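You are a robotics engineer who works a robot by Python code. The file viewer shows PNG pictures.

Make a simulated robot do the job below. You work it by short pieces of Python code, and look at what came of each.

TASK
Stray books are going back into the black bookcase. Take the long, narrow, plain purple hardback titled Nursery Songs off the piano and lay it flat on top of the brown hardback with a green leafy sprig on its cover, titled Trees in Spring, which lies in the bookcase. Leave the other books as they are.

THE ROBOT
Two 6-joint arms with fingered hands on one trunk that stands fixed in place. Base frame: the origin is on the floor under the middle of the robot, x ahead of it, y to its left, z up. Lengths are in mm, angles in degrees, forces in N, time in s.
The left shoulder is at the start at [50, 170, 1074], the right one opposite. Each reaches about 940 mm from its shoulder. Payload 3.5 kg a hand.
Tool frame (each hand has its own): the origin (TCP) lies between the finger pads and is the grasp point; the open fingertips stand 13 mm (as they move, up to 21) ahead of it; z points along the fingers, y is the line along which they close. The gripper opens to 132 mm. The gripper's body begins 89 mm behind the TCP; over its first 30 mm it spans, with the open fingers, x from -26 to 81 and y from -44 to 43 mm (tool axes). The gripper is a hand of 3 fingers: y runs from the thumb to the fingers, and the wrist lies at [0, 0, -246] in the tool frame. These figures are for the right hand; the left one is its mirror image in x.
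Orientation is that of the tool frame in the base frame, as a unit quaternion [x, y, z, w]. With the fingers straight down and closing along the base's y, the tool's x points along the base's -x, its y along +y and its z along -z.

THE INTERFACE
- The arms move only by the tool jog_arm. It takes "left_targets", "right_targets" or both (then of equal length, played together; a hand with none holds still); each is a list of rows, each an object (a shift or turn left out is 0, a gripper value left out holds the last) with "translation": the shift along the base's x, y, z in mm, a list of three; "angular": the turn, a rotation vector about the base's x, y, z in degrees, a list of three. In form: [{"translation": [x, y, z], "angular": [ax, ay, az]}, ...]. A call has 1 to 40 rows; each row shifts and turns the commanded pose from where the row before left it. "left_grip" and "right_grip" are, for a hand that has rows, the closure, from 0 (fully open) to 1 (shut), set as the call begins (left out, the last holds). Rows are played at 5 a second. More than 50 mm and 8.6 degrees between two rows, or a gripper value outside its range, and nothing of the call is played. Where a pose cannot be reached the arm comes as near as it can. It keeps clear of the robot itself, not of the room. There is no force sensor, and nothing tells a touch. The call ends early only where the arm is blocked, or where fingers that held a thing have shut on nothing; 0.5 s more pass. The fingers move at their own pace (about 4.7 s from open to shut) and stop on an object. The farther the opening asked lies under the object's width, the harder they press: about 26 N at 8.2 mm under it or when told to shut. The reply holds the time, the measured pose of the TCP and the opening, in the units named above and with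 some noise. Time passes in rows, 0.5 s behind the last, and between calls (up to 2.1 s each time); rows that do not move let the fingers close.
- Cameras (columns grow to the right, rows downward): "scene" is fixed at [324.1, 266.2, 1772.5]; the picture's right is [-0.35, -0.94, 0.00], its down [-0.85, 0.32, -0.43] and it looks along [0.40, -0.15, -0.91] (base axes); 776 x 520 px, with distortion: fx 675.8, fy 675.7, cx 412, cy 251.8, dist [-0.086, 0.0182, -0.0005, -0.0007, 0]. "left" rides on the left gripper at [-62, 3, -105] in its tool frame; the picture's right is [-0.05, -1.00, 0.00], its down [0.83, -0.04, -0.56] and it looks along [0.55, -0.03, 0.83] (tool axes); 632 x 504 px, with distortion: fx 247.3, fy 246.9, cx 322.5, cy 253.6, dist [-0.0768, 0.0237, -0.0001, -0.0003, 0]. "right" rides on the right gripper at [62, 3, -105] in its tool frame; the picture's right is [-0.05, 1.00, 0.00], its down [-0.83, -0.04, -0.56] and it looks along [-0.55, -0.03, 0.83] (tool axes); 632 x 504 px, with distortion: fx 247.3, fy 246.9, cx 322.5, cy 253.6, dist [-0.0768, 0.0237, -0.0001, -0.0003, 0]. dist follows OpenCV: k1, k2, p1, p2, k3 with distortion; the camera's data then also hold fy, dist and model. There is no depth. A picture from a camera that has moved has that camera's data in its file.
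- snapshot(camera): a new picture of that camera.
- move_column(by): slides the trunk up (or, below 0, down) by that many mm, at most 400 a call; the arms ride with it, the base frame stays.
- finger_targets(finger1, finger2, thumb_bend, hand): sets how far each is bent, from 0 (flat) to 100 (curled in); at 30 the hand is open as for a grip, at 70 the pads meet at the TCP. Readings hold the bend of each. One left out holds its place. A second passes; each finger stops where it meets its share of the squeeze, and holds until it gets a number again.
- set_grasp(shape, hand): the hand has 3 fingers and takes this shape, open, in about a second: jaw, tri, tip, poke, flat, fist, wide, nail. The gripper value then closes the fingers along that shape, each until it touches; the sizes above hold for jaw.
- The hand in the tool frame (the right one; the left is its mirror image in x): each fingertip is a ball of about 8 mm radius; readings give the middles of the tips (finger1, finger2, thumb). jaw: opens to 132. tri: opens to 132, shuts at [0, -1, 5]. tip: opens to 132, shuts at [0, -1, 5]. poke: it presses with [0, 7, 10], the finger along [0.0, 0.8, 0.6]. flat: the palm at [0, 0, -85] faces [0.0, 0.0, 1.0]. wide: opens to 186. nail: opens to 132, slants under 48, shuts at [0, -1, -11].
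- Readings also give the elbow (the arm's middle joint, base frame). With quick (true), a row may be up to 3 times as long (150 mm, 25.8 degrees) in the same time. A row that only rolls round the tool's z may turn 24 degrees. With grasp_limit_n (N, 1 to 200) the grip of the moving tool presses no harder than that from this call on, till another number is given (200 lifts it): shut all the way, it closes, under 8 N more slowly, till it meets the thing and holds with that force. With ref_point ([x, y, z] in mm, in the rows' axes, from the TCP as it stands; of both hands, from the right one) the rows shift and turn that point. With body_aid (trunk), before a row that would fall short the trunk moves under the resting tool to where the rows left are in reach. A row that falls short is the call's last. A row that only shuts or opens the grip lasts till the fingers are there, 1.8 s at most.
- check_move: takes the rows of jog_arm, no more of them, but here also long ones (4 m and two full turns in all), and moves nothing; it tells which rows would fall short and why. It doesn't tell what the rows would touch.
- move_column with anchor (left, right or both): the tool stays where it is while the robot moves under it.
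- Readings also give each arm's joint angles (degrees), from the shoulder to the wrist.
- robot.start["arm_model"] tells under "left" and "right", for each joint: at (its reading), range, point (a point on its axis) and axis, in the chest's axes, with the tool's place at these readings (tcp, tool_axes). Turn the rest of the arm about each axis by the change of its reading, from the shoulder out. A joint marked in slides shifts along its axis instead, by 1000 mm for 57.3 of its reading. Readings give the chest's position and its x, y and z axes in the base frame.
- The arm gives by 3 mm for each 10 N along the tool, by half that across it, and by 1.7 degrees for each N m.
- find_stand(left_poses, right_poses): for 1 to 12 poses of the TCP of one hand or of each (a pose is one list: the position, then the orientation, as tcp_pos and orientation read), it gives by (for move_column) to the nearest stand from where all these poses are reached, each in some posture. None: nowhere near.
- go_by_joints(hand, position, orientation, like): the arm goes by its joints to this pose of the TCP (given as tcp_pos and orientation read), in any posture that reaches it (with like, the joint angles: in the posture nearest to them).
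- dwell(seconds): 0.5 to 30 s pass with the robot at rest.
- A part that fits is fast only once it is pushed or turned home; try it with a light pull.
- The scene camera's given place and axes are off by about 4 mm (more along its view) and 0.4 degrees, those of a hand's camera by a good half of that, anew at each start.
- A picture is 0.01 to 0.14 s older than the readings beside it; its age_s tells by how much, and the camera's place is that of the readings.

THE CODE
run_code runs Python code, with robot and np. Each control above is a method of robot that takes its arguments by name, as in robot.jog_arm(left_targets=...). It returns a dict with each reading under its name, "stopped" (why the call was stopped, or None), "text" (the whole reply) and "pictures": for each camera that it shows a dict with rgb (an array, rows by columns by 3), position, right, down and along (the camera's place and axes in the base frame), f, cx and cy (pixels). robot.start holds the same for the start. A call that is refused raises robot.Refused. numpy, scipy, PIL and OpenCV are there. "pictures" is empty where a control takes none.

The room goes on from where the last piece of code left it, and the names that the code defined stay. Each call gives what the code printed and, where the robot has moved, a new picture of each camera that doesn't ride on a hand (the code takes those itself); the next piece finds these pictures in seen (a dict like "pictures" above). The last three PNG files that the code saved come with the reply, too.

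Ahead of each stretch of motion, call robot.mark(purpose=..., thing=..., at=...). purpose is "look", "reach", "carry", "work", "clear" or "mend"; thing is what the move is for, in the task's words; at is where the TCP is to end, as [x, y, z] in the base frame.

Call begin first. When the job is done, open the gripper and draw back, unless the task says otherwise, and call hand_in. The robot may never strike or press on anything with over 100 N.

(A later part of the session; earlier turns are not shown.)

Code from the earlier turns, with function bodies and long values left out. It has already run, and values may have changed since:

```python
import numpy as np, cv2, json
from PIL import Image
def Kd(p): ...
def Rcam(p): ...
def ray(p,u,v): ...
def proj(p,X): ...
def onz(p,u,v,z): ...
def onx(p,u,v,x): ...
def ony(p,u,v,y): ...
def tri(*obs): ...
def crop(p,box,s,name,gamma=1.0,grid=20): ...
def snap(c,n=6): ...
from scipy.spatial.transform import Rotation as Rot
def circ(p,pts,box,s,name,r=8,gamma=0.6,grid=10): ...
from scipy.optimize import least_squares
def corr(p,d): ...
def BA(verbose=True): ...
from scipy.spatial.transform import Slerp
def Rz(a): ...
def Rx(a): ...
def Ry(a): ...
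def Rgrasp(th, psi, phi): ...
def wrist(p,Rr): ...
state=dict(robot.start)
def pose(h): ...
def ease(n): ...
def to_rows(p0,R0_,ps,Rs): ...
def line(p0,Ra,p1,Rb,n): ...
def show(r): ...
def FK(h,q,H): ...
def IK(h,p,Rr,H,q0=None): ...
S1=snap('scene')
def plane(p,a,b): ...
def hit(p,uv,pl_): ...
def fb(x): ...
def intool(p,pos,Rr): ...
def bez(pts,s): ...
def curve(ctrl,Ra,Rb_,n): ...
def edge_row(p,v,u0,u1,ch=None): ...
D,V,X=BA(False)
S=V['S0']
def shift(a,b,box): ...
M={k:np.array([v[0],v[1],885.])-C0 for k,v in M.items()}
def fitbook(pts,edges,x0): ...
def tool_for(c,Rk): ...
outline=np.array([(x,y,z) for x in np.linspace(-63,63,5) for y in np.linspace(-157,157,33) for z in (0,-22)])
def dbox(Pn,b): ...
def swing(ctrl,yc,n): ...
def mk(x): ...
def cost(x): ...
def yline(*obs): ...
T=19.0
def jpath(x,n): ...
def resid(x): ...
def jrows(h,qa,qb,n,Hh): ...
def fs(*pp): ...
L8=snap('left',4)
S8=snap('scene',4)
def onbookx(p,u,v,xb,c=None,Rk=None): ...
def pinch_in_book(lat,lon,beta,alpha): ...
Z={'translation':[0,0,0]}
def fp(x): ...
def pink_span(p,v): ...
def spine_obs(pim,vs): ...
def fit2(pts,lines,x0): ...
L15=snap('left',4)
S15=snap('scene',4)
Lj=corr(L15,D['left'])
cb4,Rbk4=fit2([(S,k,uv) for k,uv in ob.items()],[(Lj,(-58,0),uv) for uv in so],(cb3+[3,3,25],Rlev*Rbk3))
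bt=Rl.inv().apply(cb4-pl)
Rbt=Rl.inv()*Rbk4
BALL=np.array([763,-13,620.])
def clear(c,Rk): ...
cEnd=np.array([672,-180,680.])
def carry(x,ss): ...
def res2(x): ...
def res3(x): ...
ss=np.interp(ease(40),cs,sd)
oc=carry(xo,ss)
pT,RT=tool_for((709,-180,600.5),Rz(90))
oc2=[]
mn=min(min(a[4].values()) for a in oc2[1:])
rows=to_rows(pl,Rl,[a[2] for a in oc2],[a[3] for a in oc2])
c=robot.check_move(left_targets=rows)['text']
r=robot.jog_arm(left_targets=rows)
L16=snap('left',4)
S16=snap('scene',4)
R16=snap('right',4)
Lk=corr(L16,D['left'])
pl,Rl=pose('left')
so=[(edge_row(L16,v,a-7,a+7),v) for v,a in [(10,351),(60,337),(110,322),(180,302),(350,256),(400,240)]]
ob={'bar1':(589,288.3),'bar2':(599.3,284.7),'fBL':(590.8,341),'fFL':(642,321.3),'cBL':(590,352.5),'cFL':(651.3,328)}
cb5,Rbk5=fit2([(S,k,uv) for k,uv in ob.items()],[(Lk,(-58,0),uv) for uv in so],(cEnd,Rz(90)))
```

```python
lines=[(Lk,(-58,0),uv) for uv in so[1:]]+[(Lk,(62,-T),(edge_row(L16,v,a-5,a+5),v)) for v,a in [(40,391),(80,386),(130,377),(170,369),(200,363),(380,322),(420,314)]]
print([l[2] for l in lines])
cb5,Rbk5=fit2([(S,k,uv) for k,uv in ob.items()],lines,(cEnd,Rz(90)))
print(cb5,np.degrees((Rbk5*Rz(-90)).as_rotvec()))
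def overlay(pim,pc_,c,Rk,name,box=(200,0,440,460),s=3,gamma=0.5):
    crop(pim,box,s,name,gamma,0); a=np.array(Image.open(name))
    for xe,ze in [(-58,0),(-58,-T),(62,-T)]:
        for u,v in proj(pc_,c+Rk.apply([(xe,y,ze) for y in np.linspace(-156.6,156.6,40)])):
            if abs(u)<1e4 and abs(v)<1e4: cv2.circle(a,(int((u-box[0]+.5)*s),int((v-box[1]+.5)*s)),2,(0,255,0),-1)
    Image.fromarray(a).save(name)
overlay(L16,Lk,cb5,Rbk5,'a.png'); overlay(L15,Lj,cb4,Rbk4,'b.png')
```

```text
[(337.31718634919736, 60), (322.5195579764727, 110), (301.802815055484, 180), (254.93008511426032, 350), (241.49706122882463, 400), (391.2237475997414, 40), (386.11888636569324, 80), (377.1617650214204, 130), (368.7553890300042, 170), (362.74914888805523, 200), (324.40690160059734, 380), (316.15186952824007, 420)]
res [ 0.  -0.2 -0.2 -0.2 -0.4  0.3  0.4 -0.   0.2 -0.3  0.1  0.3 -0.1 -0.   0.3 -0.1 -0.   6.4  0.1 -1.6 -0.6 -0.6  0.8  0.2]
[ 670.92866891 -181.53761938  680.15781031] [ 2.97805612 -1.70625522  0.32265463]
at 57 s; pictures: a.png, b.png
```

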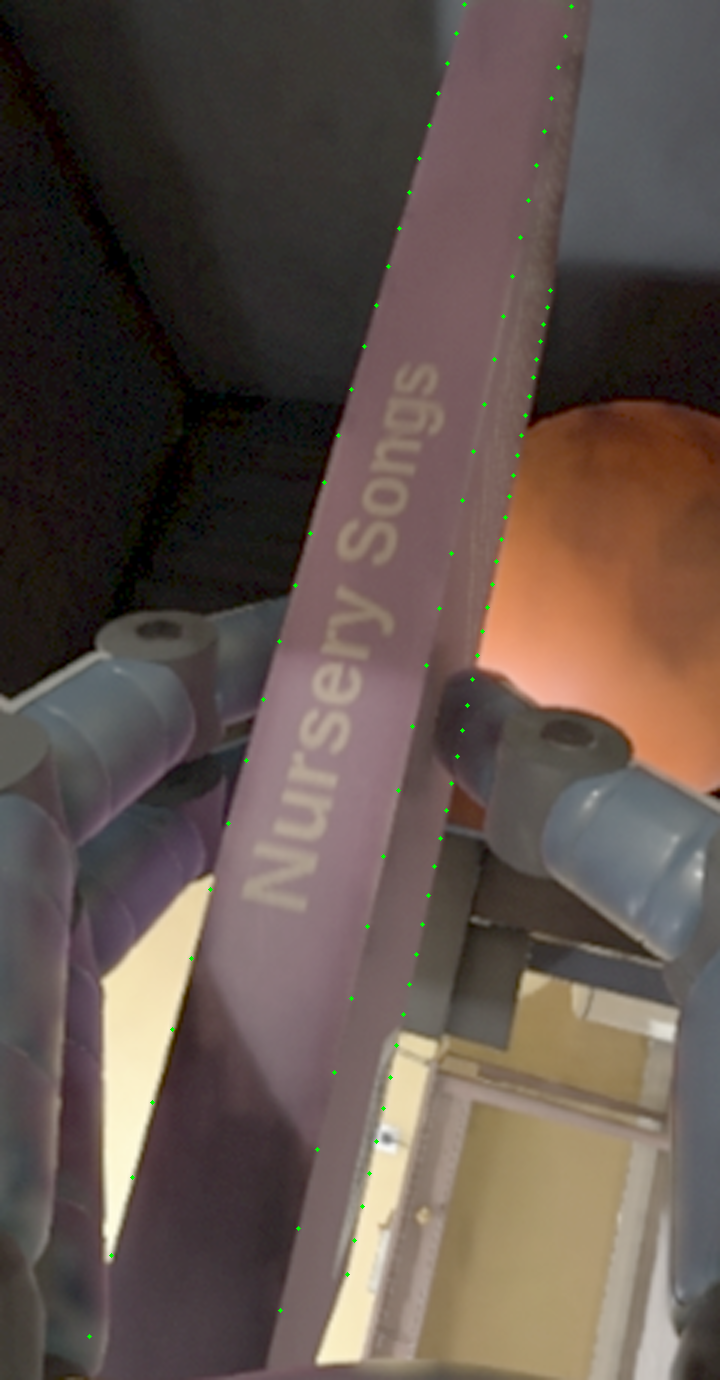

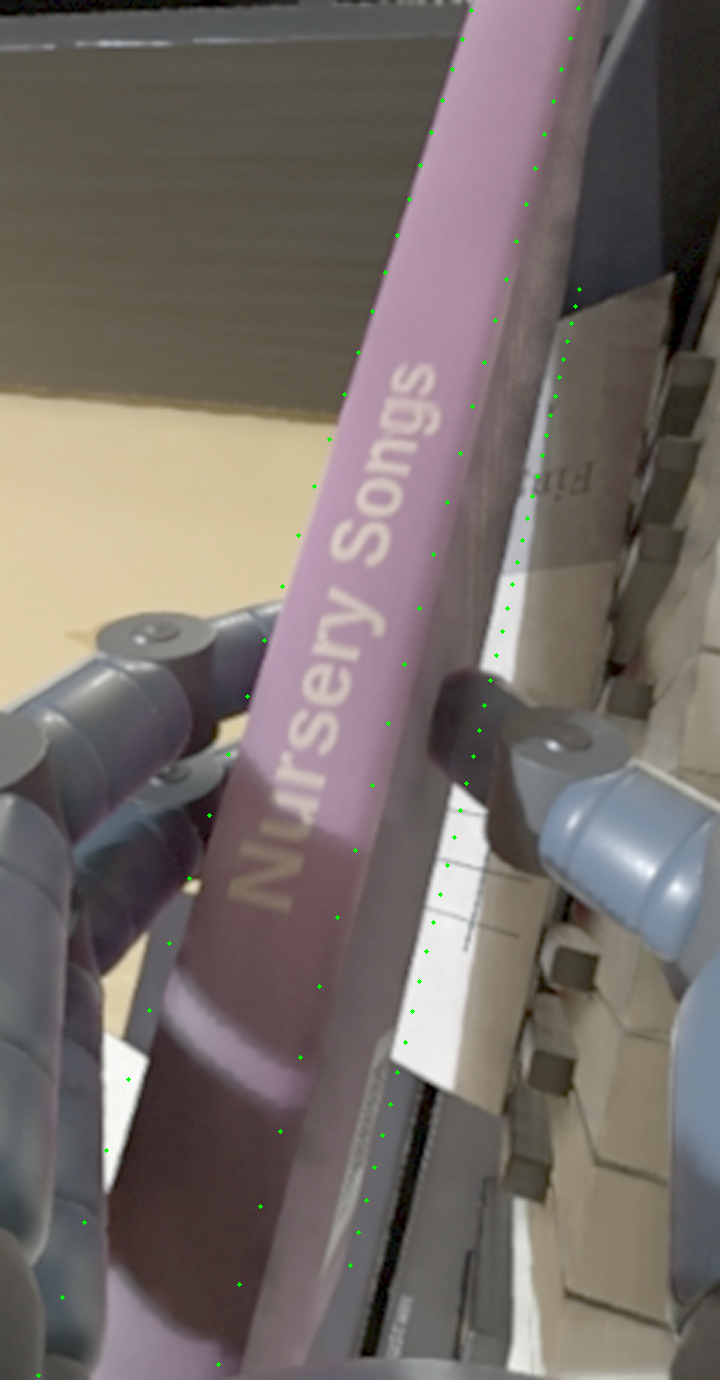

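```python
bt=Rl.inv().apply(cb5-pl); Rbt=Rl.inv()*Rbk5
print('tips in book',Rbk5.inv().apply(pl+Rl.apply(state['left_fingertips'])-cb5).round(1))
cT=np.array([711.5,-183,602.5]); sl=Slerp([0,1],Rot.concatenate([Rbk5,Rz(90)]))
t=np.arange(1,13)/12; sv=t*t*(3-2*t)
oc=[]
for s in sv:
    c=bez([cb5,(706,-183,640),cT],s); Rk=sl(min(1.,1.3*s)); oc.append((c,Rk)+clear(c,Rk))
for a in oc: print(a[0].round(0),round(a[5]),{k:round(v) for k,v in a[4].items() if k in('stackA','stackB','ball','brown')})
pT,RT=oc[-1][2],oc[-1][3]; print('thumb',pT+RT.apply([0,-15.5,3.5]))
rows=to_rows(pl,Rl,[a[2] for a in oc],[a[3] for a in oc])
c=robot.check_move(left_targets=rows)['text']; print(c)
if 'every row' in c and min(a[4]['stackA'] for a in oc)>6:
    r=robot.jog_arm(left_targets=rows); show(r)
    L17=snap('left',4); S17=snap('scene',4); crop(L17,(0,0,632,504),2,'a.png',0.5,20); crop(S17,(440,170,720,370),5,'b.png',0.6,20)
```

```text
tips in book [[-37.2  34.6   4.6]
 [-20.2  50.6   5.8]
 [-25.1  37.8 -24.3]]
[ 672. -182.  679.] 673 {'stackA': 37, 'stackB': 62, 'brown': 70, 'ball': 22}
[ 676. -182.  674.] 675 {'stackA': 34, 'stackB': 58, 'brown': 66, 'ball': 21}
[ 681. -182.  668.] 678 {'stackA': 29, 'stackB': 53, 'brown': 59, 'ball': 19}
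[ 687. -182.  660.] 681 {'stackA': 25, 'stackB': 48, 'brown': 51, 'ball': 17}
[ 693. -182.  650.] 685 {'stackA': 23, 'stackB': 42, 'brown': 42, 'ball': 16}
[ 699. -183.  641.] 688 {'stackA': 22, 'stackB': 37, 'brown': 32, 'ball': 16}
[ 703. -183.  631.] 691 {'stackA': 18, 'stackB': 33, 'brown': 22, 'ball': 17}
[ 707. -183.  622.] 693 {'stackA': 15, 'stackB': 30, 'brown': 13, 'ball': 17}
[ 709. -183.  614.] 694 {'stackA': 12, 'stackB': 27, 'brown': 7, 'ball': 17}
[ 711. -183.  608.] 695 {'stackA': 11, 'stackB': 26, 'brown': 4, 'ball': 18}
[ 711. -183.  604.] 696 {'stackA': 10, 'stackB': 25, 'brown': 0, 'ball': 18}
[ 712. -183.  602.] 696 {'stackA': 10, 'stackB': 25, 'brown': 0, 'ball': 18}
thumb [ 673.55506037 -208.60348536  578.56408235]
every row is in reach
left fingertips at the last pose, as now bent (base frame): [[677.0, -220.0, 608.0], [661.0, -202.0, 609.0], [674.0, -207.0, 579.0]]
clock: 59.7
left_tcp_pos: [667.6, -212.3, 593.6]
left_orientation: [0.251, 0.562, 0.717, 0.327]
left_width: 15.5
left_shape: jaw
left_bend: [67.0, 67.0, 65.0]
left_fingertips: [[-12.4, 14.0, 3.9], [12.6, 14.8, 3.3], [0.3, -15.9, 3.8]]
left_joint angles: [-50.9, 89.6, 0.0, 15.8, -104.1, -92.5, 90.4]
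left_elbow: [425.8, -293.7, 536.7]
right_tcp_pos: [282.0, -648.0, 513.1]
right_orientation: [0.024, 0.996, -0.078, 0.042]
right_width: 132.1
right_shape: jaw
right_bend: [30.0, 30.0, 30.0]
right_fingertips: [[12.4, 74.0, 4.3], [-12.6, 74.1, 4.9], [-0.3, -74.4, 3.2]]
right_joint angles: [64.0, 114.1, 0.0, 6.5, 0.1, -103.9, -151.2]
right_elbow: [222.6, -526.3, 716.8]
left joints allow a turn about the tool's z of: [260.0, -80.0]
trunk travel left (down, up): [-25.0, 685.0]
chest position: [0.1, -1.2, 539.1]
chest axes: [[1.0, 0.0, -0.0002], [0.0, 1.0, 0.0012], [0.0002, -0.0012, 1.0]]
at 60 s; pictures: scene, a.png, b.png
```

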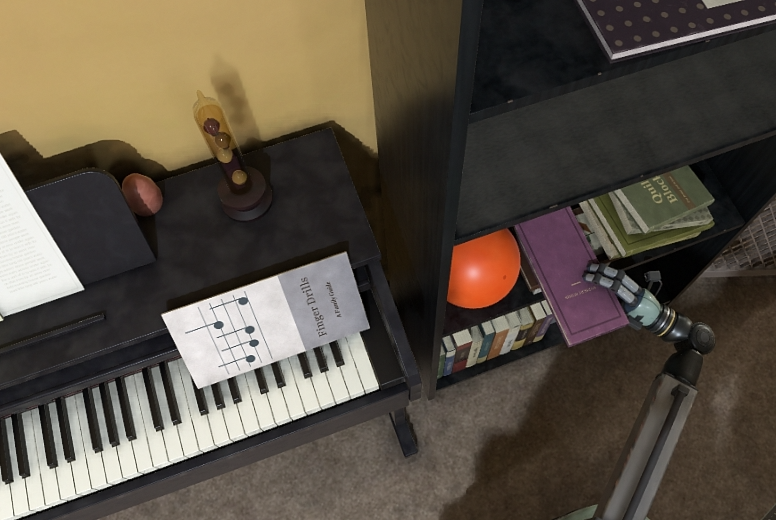

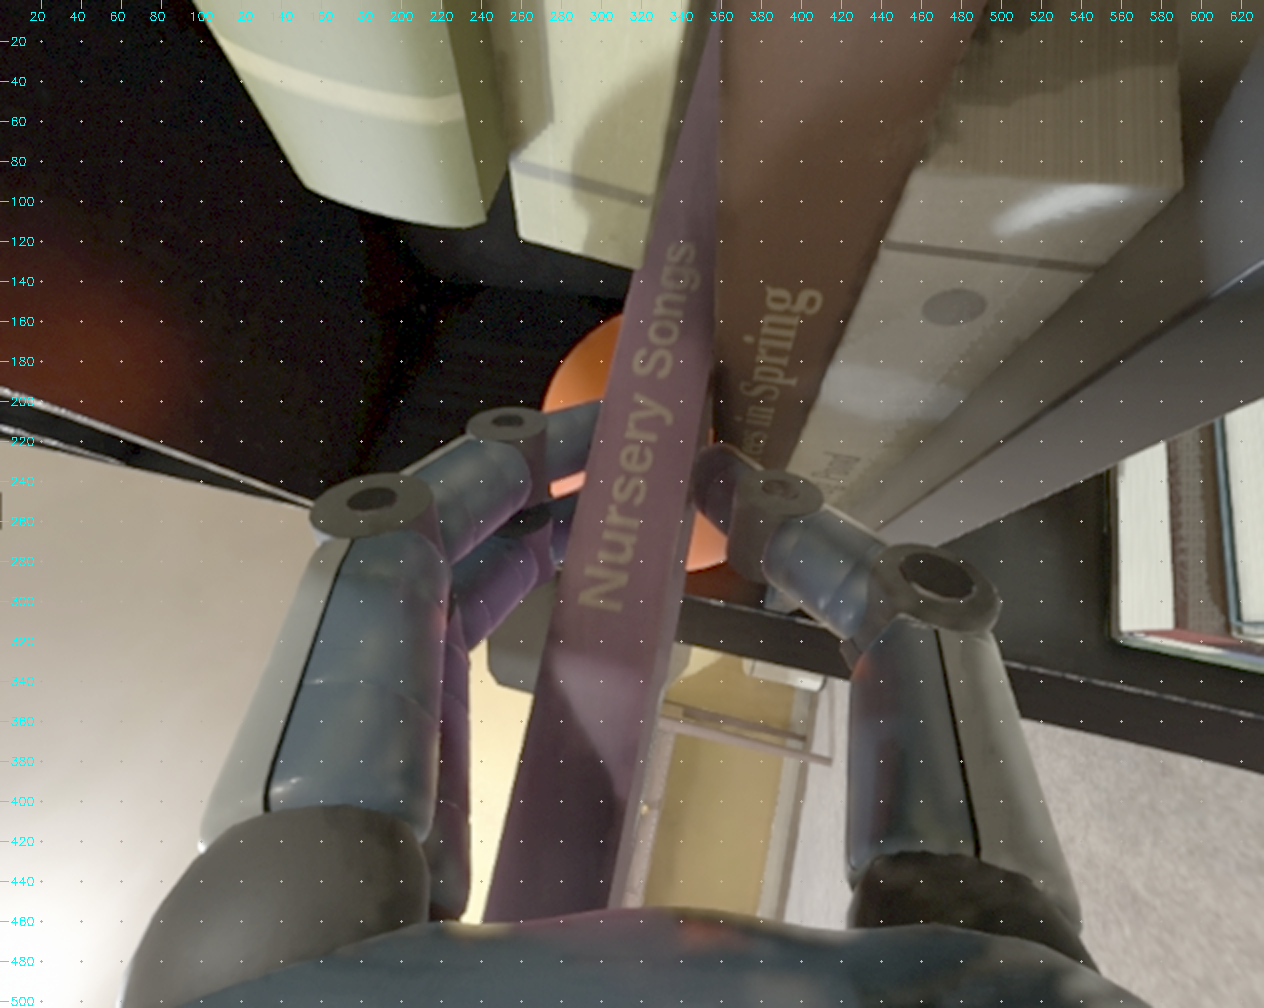

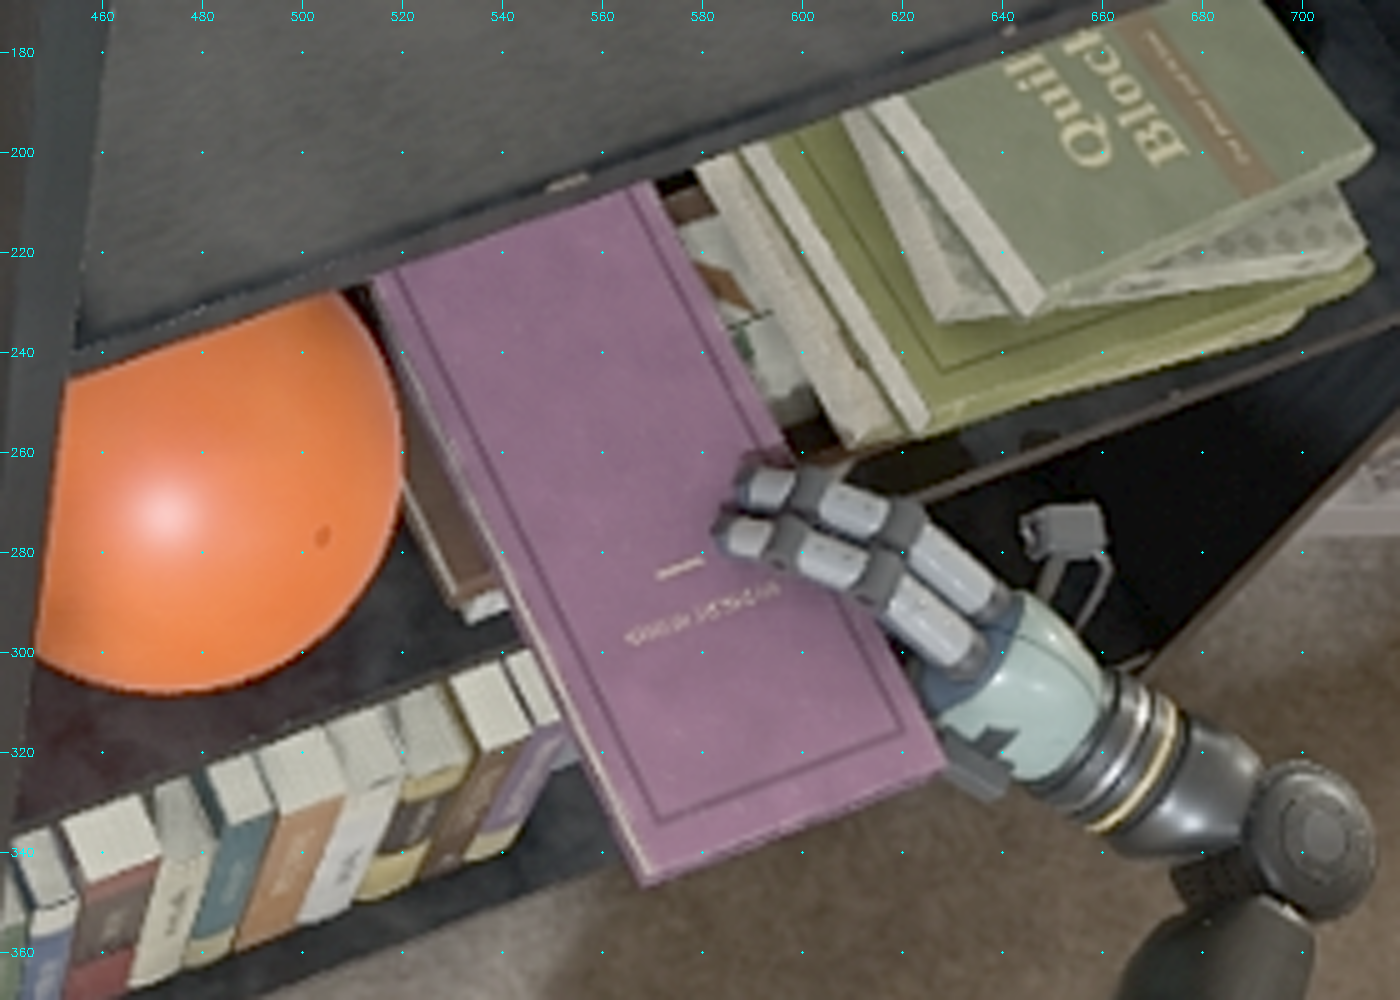

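```python
Ll=corr(L17,D['left']); pl,Rl=pose('left')
so=[(edge_row(L17,v,a-6,a+6),v) for v,a in [(125,319),(165,309),(195,301),(360,267),(400,256),(440,247)]]
lines=[(Ll,(-58,0),uv) for uv in so]+[(Ll,(62,-T),(edge_row(L17,v,a-5,a+5),v)) for v,a in [(275,344),(330,336),(400,321),(440,314)]]
ob={'bar1':(570.8,284.8),'bar2':(580.3,281.5),'fBL':(571.4,334),'fFL':(619.3,315.5),'cBL':(570,344.5),'cFL':(628.5,322)}
cb6,Rbk6=fit2([(S,k,uv) for k,uv in ob.items()],lines,(cT,Rz(90)))
print(cb6,np.degrees((Rbk6*Rz(-90)).as_rotvec()))
print('tips in book',Rbk6.inv().apply(pl+Rl.apply(state['left_fingertips'])-cb6).round(1))
overlay(L17,Ll,cb6,Rbk6,'a.png',gamma=0.4)
```

```text
res [-0.4 -0.2 -0.4 -0.2 -0.4  0.2  0.8  0.1  0.7 -0.2 -0.   0.2 -1.2  0.4  0.2  0.1  0.1  0.1  0.2 -0.2  2.6 -2.8]
[ 710.02686264 -182.31041105  604.57394316] [ 2.53636602 -1.6676084   0.23684177]
tips in book [[-38.6  34.    6.4]
 [-20.2  51.    6.5]
 [-25.8  37.7 -23.3]]
at 60 s; pictures: a.png
```

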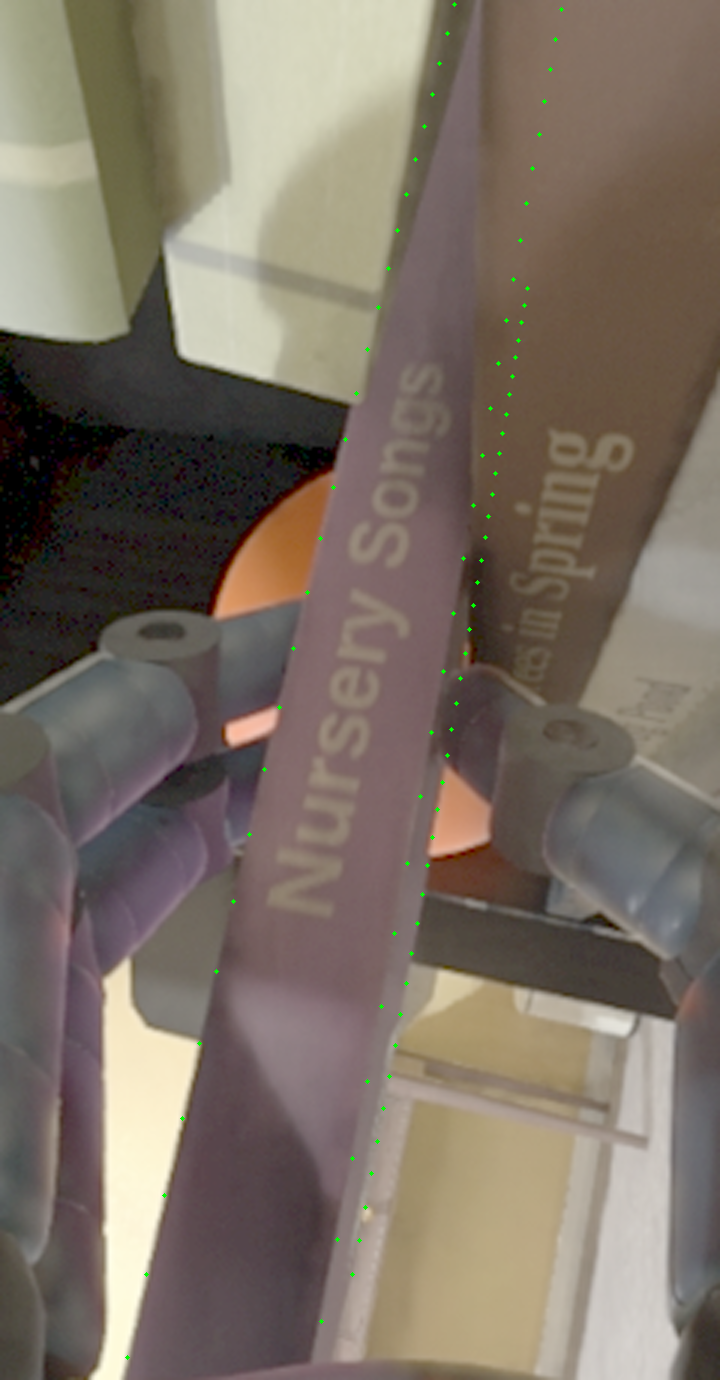

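```python
robot.mark(purpose='work',thing='purple hardback Nursery Songs, slid in until centred on Trees in Spring',at=[float(a) for a in pT.round(0)])
r=robot.jog_arm(left_targets=[Z],left_grip=0.77); print(r['left_width'],r['stopped'])
L18=snap('left',3); S18=snap('scene',3); Lm=corr(L18,D['left'])
e=[onbookx(Lm,edge_row(L18,v,a-9,a+9),v,-58,np.array([710,-182.3,602.3]),Rz(90)).round(1) for v,a in [(170,308),(190,302),(400,253),(430,245)]]; print(e)
if abs(e[3][2])<5 and abs(e[0][2])<5:
    r=robot.jog_arm(left_targets=line(pT,RT,pT+[-44,-2,-0.5],RT,6))
show(r)
L19=snap('left',3); S19=snap('scene',3); crop(L19,(0,0,632,504),2,'a.png',0.5,20); crop(S19,(440,170,720,370),5,'b.png',0.6,20)
print(shift(S18,S19,(545,305,590,352)))
```

```text
31.1 None
[array([-58. ,  23.9,  -1.5]), array([-58. ,  33.1,  -1.6]), array([-58. , 109.6,  -1.8]), array([-58. , 118.8,  -1.8])]
clock: 62.8
left_tcp_pos: [624.1, -213.8, 593.1]
left_orientation: [0.25, 0.562, 0.718, 0.326]
left_width: 28.1
left_shape: jaw
left_bend: [61.0, 61.0, 61.0]
left_fingertips: [[-11.4, 23.0, 6.5], [12.4, 22.5, 5.9], [-0.7, -25.1, 6.0]]
left_joint angles: [-53.9, 89.5, 0.0, 14.4, -104.1, -95.4, 89.7]
left_elbow: [389.6, -290.9, 535.1]
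right_tcp_pos: [281.8, -648.0, 513.3]
right_orientation: [0.024, 0.996, -0.078, 0.042]
right_width: 132.1
right_shape: jaw
right_bend: [30.0, 30.0, 30.0]
right_fingertips: [[12.4, 74.0, 4.3], [-12.6, 74.1, 4.9], [-0.3, -74.4, 3.2]]
right_joint angles: [64.1, 114.1, 0.0, 6.5, 0.1, -103.9, -151.2]
right_elbow: [222.6, -526.3, 716.8]
left joints allow a turn about the tool's z of: [260.0, -80.0]
trunk travel left (down, up): [-25.0, 685.0]
chest position: [-0.1, -1.2, 539.1]
chest axes: [[1.0, 0.0, 0.0002], [0.0, 1.0, 0.0011], [-0.0002, -0.0011, 1.0]]
(0.984, array([-0.03, -0.13], dtype=float32))
at 63 s; pictures: scene, a.png, b.png
```

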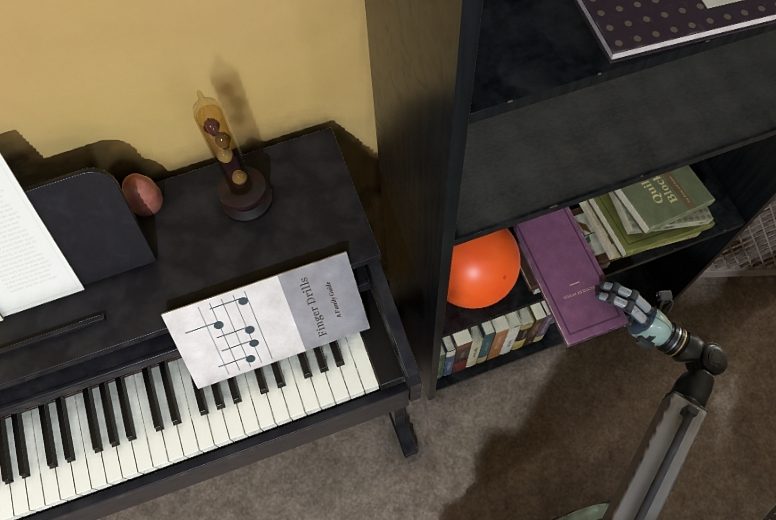

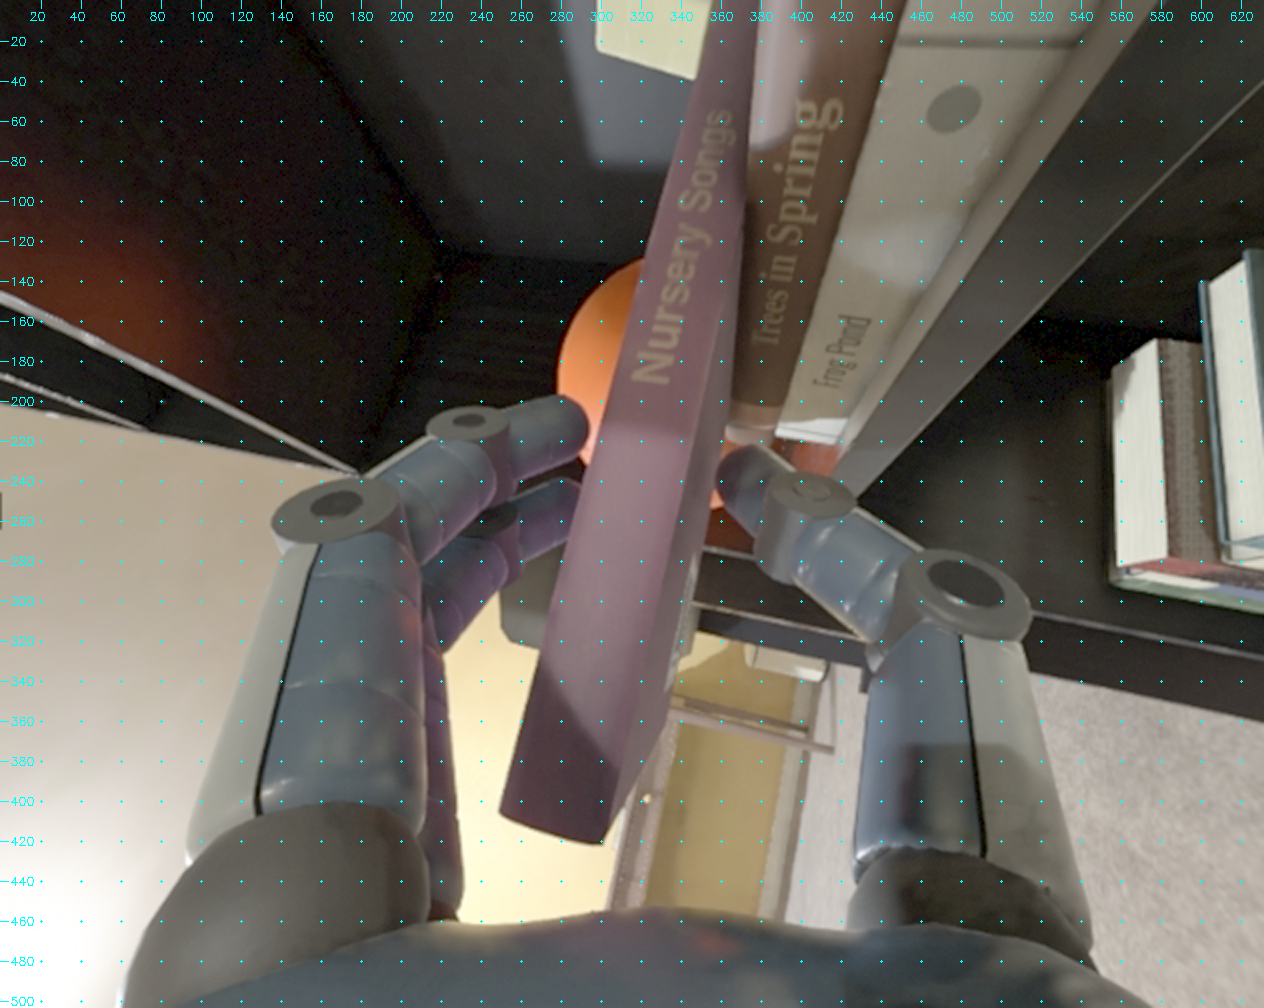

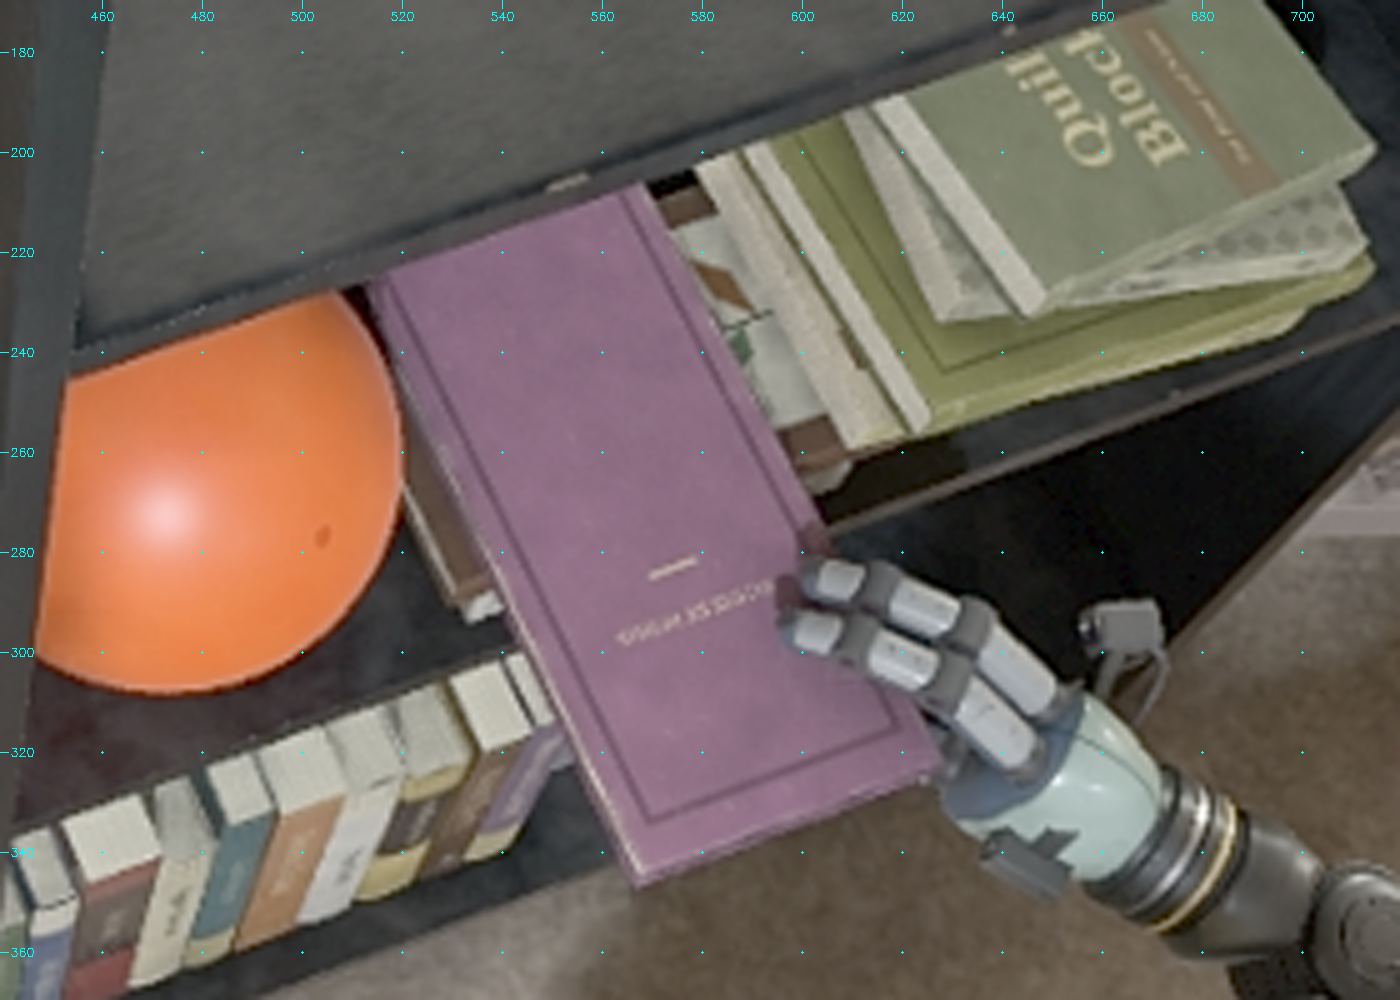

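```python
pa=pT+[-44,-2,-0.5]; pb_=pT+[-3,-3,-0.5]
rows=[Z,Z]+line(pa,RT,pb_,RT,8)
c=robot.check_move(left_targets=rows)['text']; print(c)
if 'every row' in c:
    r=robot.jog_arm(left_targets=rows,left_grip=1.0,grasp_limit_n=15); show(r)
    L20=snap('left',3); S20=snap('scene',3); crop(L20,(0,0,632,504),2,'a.png',0.5,20); crop(S20,(440,170,720,370),5,'b.png',0.6,20)
```

```text
every row is in reach
left fingertips at the last pose, as now bent (base frame): [[673.0, -224.0, 617.0], [657.0, -206.0, 617.0], [673.0, -208.0, 570.0]]
clock: 66.1
left_tcp_pos: [664.1, -215.0, 594.3]
left_orientation: [0.249, 0.563, 0.718, 0.326]
left_width: 14.9
left_shape: jaw
left_bend: [66.0, 66.0, 65.0]
left_fingertips: [[-12.1, 14.1, 5.3], [12.2, 14.0, 5.1], [0.2, -16.7, 4.8]]
left_joint angles: [-51.3, 89.6, 0.0, 15.8, -104.0, -92.9, 90.2]
left_elbow: [422.8, -292.9, 534.2]
right_tcp_pos: [281.9, -648.0, 513.2]
right_orientation: [0.024, 0.996, -0.078, 0.042]
right_width: 132.1
right_shape: jaw
right_bend: [30.0, 30.0, 30.0]
right_fingertips: [[12.4, 74.0, 4.3], [-12.6, 74.1, 4.9], [-0.3, -74.4, 3.2]]
right_joint angles: [64.0, 114.1, 0.0, 6.5, 0.1, -103.9, -151.2]
right_elbow: [222.6, -526.3, 716.8]
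left joints allow a turn about the tool's z of: [260.0, -80.0]
trunk travel left (down, up): [-25.0, 685.0]
chest position: [0.0, -1.2, 539.1]
chest axes: [[1.0, 0.0, 0.0], [0.0, 1.0, 0.0011], [0.0, -0.0011, 1.0]]
at 66 s; pictures: scene, a.png, b.png
```

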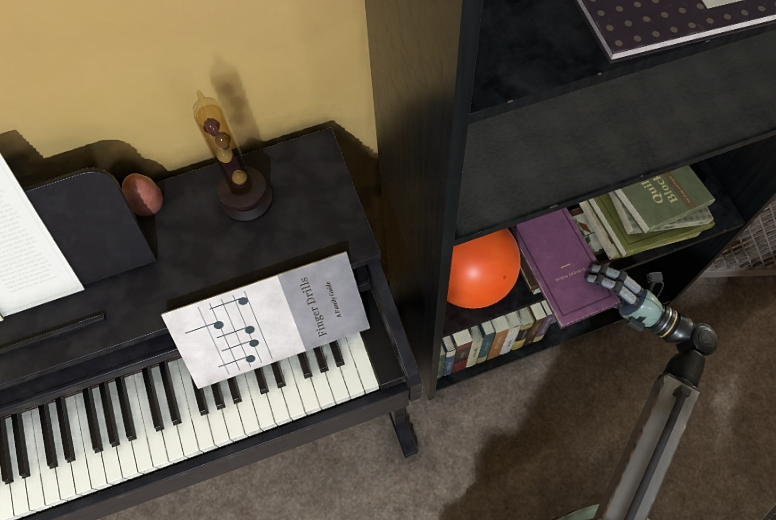

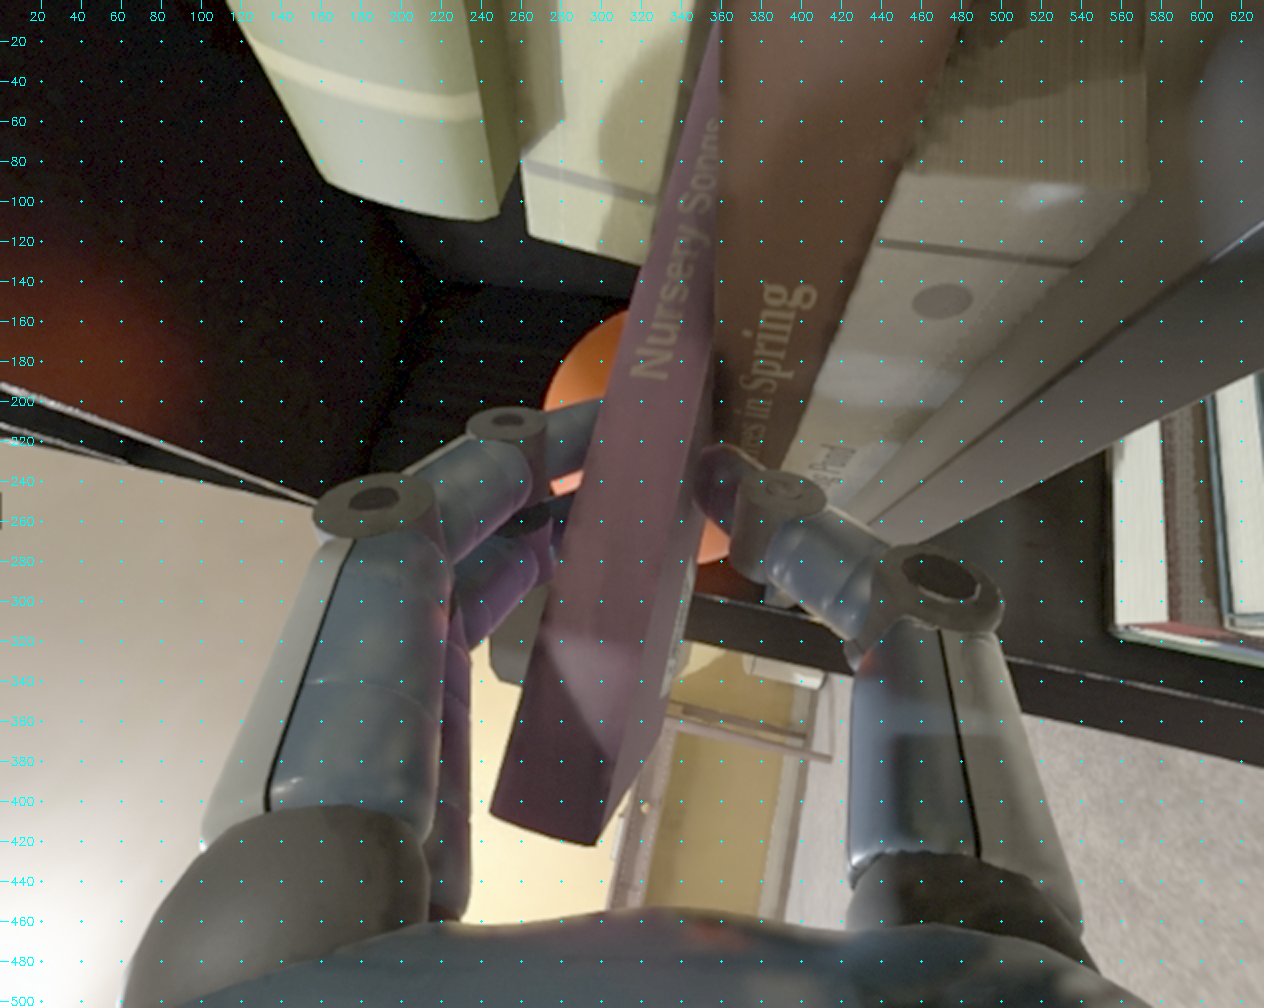

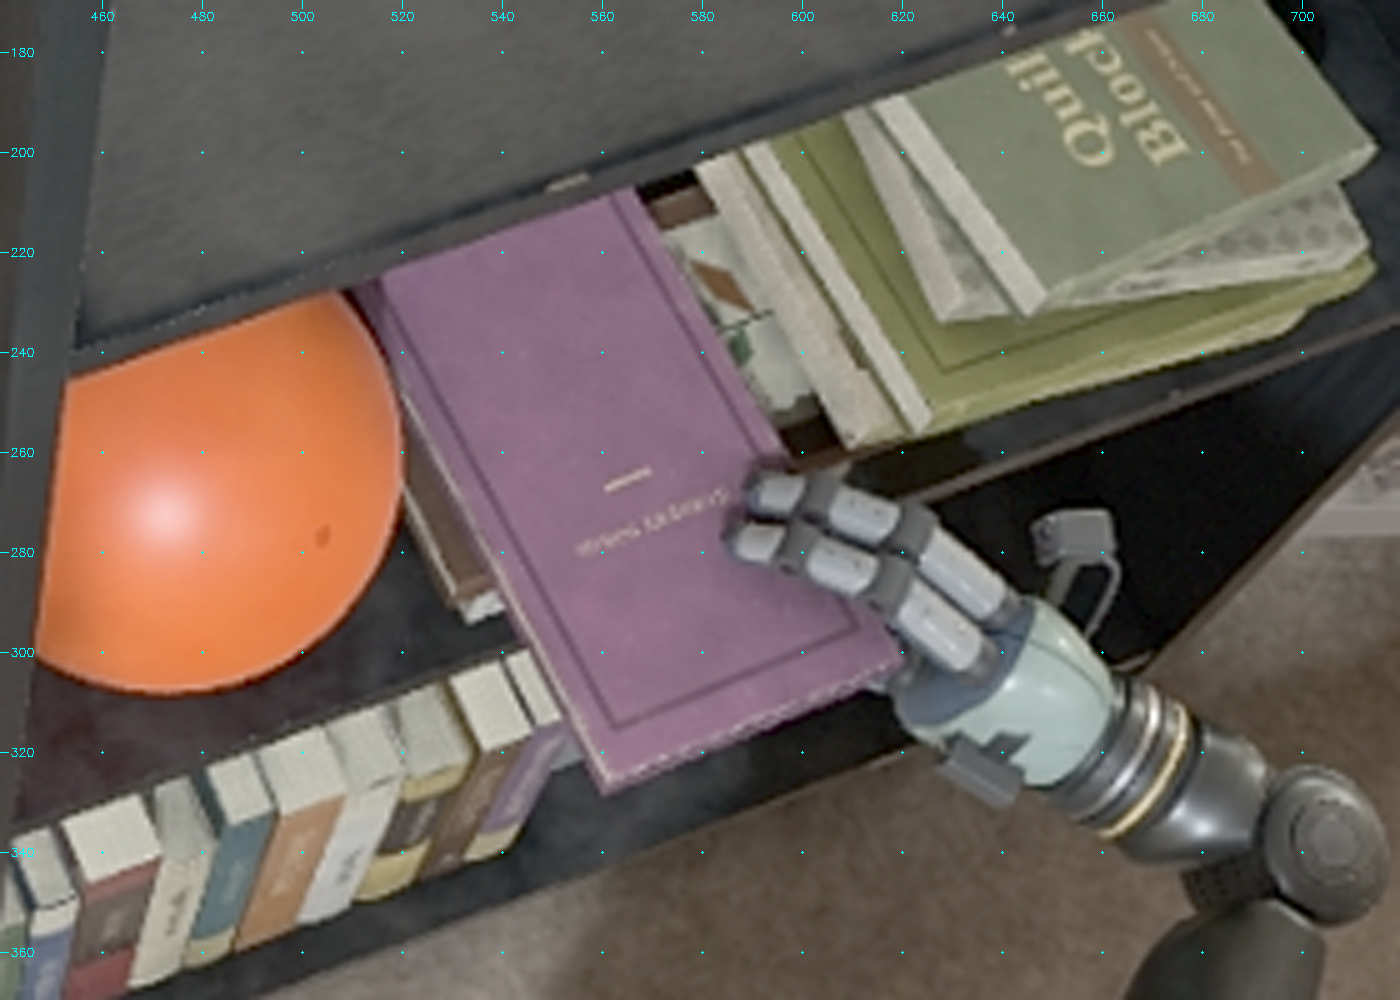

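```python
ob={'bar1':(560.6,267.4),'bar2':(569.7,263.6),'fBL':(562.8,314.6),'fFL':(610.5,295),'cBL':(561.5,325)}
def fp(x): return np.ravel([proj(S,np.array([x[0],x[1],602])+Rz(x[2]).apply(M[k]))[0]-uv for k,uv in ob.items()])
o=least_squares(fp,[750,-182,90]); print(o.x,o.fun.round(1))
Pn=np.array([o.x[0],o.x[1],602])+Rz(o.x[2]).apply(outline); print('ball gap',np.linalg.norm(Pn-BALL,axis=1).min()-89,'far end',Pn[:,0].max())
print('ball',shift(S1,S20,(497,270,511,284)),'stack',shift(S1,S20,(640,165,720,225)))
robot.mark(purpose='clear',thing='purple hardback Nursery Songs',at=[600,-280,594])
rows=[Z]+line(pb_,RT,pb_+[-64,-66,0],RT,7)
c=robot.check_move(left_targets=rows)['text']; print(c)
```

```text
[ 750.31072889 -179.75036625   91.63827514] [-0.2 -0.6  0.1 -0.4 -0.8  0.6  0.4  0.1  0.5  0.1]
ball gap 15.898181884194102 far end 909.0476856508056
ball None stack (0.996, array([ 0.54, -0.09], dtype=float32))
left hand would fall short: row 4, 6 (row 4: joint 3 at its end (1 is at the shoulder); short by 10.0 mm and 0.0 degrees; no clear posture reaches the last pose from here; it does with the tool turned by [18.0, -13.0, -20.0] degrees about the base axes; with body_aid the robot looks for a place from which the rows are in reach)
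left fingertips at the last pose, as now bent (base frame): [[610.0, -289.0, 608.0], [594.0, -271.0, 608.0], [607.0, -276.0, 578.0]]
at 66 s; pictures: scene
```

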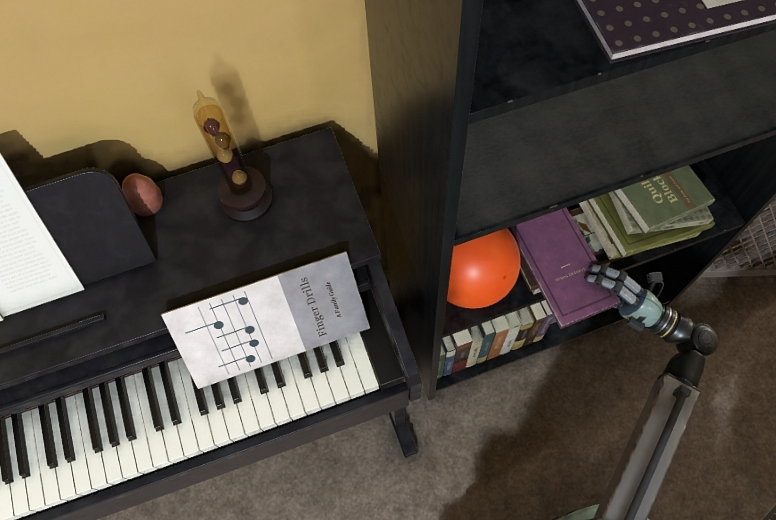

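```python
print([shift(S1,s_,(640,165,720,225))[1] for s_ in (S8,S15,S16,S17,S18,S19,S20)])
pW=pb_+[-92,-48,0]
rows=[Z]+line(pb_,RT,pW,RT,7)
c=robot.check_move(left_targets=rows)['text']; print(c)
if 'every row' in c:
    robot.mark(purpose='clear',thing='purple hardback Nursery Songs',at=[float(a) for a in pW.round(0)])
    r=robot.jog_arm(left_targets=rows,left_grip=0.73); show(r)
    L21=snap('left',3); S21=snap('scene',3); crop(L21,(0,0,632,504),2,'a.png',0.5,20); crop(S21,(440,170,720,370),5,'b.png',0.6,20); crop(L8,(380,190,520,460),5,'c.png',0.5,10)
```

```text
[array([0.  , 0.01], dtype=float32), array([0.13, 0.04], dtype=float32), array([0.1 , 0.04], dtype=float32), array([0.13, 0.04], dtype=float32), array([ 0.35, -0.04], dtype=float32), array([ 0.41, -0.08], dtype=float32), array([ 0.54, -0.09], dtype=float32)]
every row is in reach
left fingertips at the last pose, as now bent (base frame): [[582.0, -271.0, 608.0], [566.0, -253.0, 608.0], [579.0, -258.0, 578.0]]
clock: 69.4
left_tcp_pos: [571.7, -263.5, 593.9]
left_orientation: [0.25, 0.562, 0.718, 0.327]
left_width: 36.2
left_shape: jaw
left_bend: [59.0, 59.0, 59.0]
left_fingertips: [[-12.0, 26.2, 4.9], [11.9, 25.0, 5.5], [0.3, -27.8, 3.9]]
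left_joint angles: [-59.8, 89.5, 0.0, 15.1, -104.3, -101.1, 88.3]
left_elbow: [345.4, -331.2, 534.6]
right_tcp_pos: [281.8, -648.0, 513.3]
right_orientation: [0.026, 0.996, -0.079, 0.042]
right_width: 132.1
right_shape: jaw
right_bend: [30.0, 30.0, 30.0]
right_fingertips: [[12.4, 74.0, 4.3], [-12.6, 74.1, 4.9], [-0.3, -74.4, 3.2]]
right_joint angles: [64.1, 114.1, 0.0, 6.5, 0.1, -103.9, -151.2]
right_elbow: [222.6, -526.3, 716.8]
left joints allow a turn about the tool's z of: [260.0, -80.0]
trunk travel left (down, up): [-25.0, 685.0]
chest position: [-0.1, -1.2, 539.1]
chest axes: [[1.0, 0.0, 0.0003], [0.0, 1.0, 0.0011], [-0.0003, -0.0011, 1.0]]
at 69 s; pictures: scene, a.png, b.png, c.png
```

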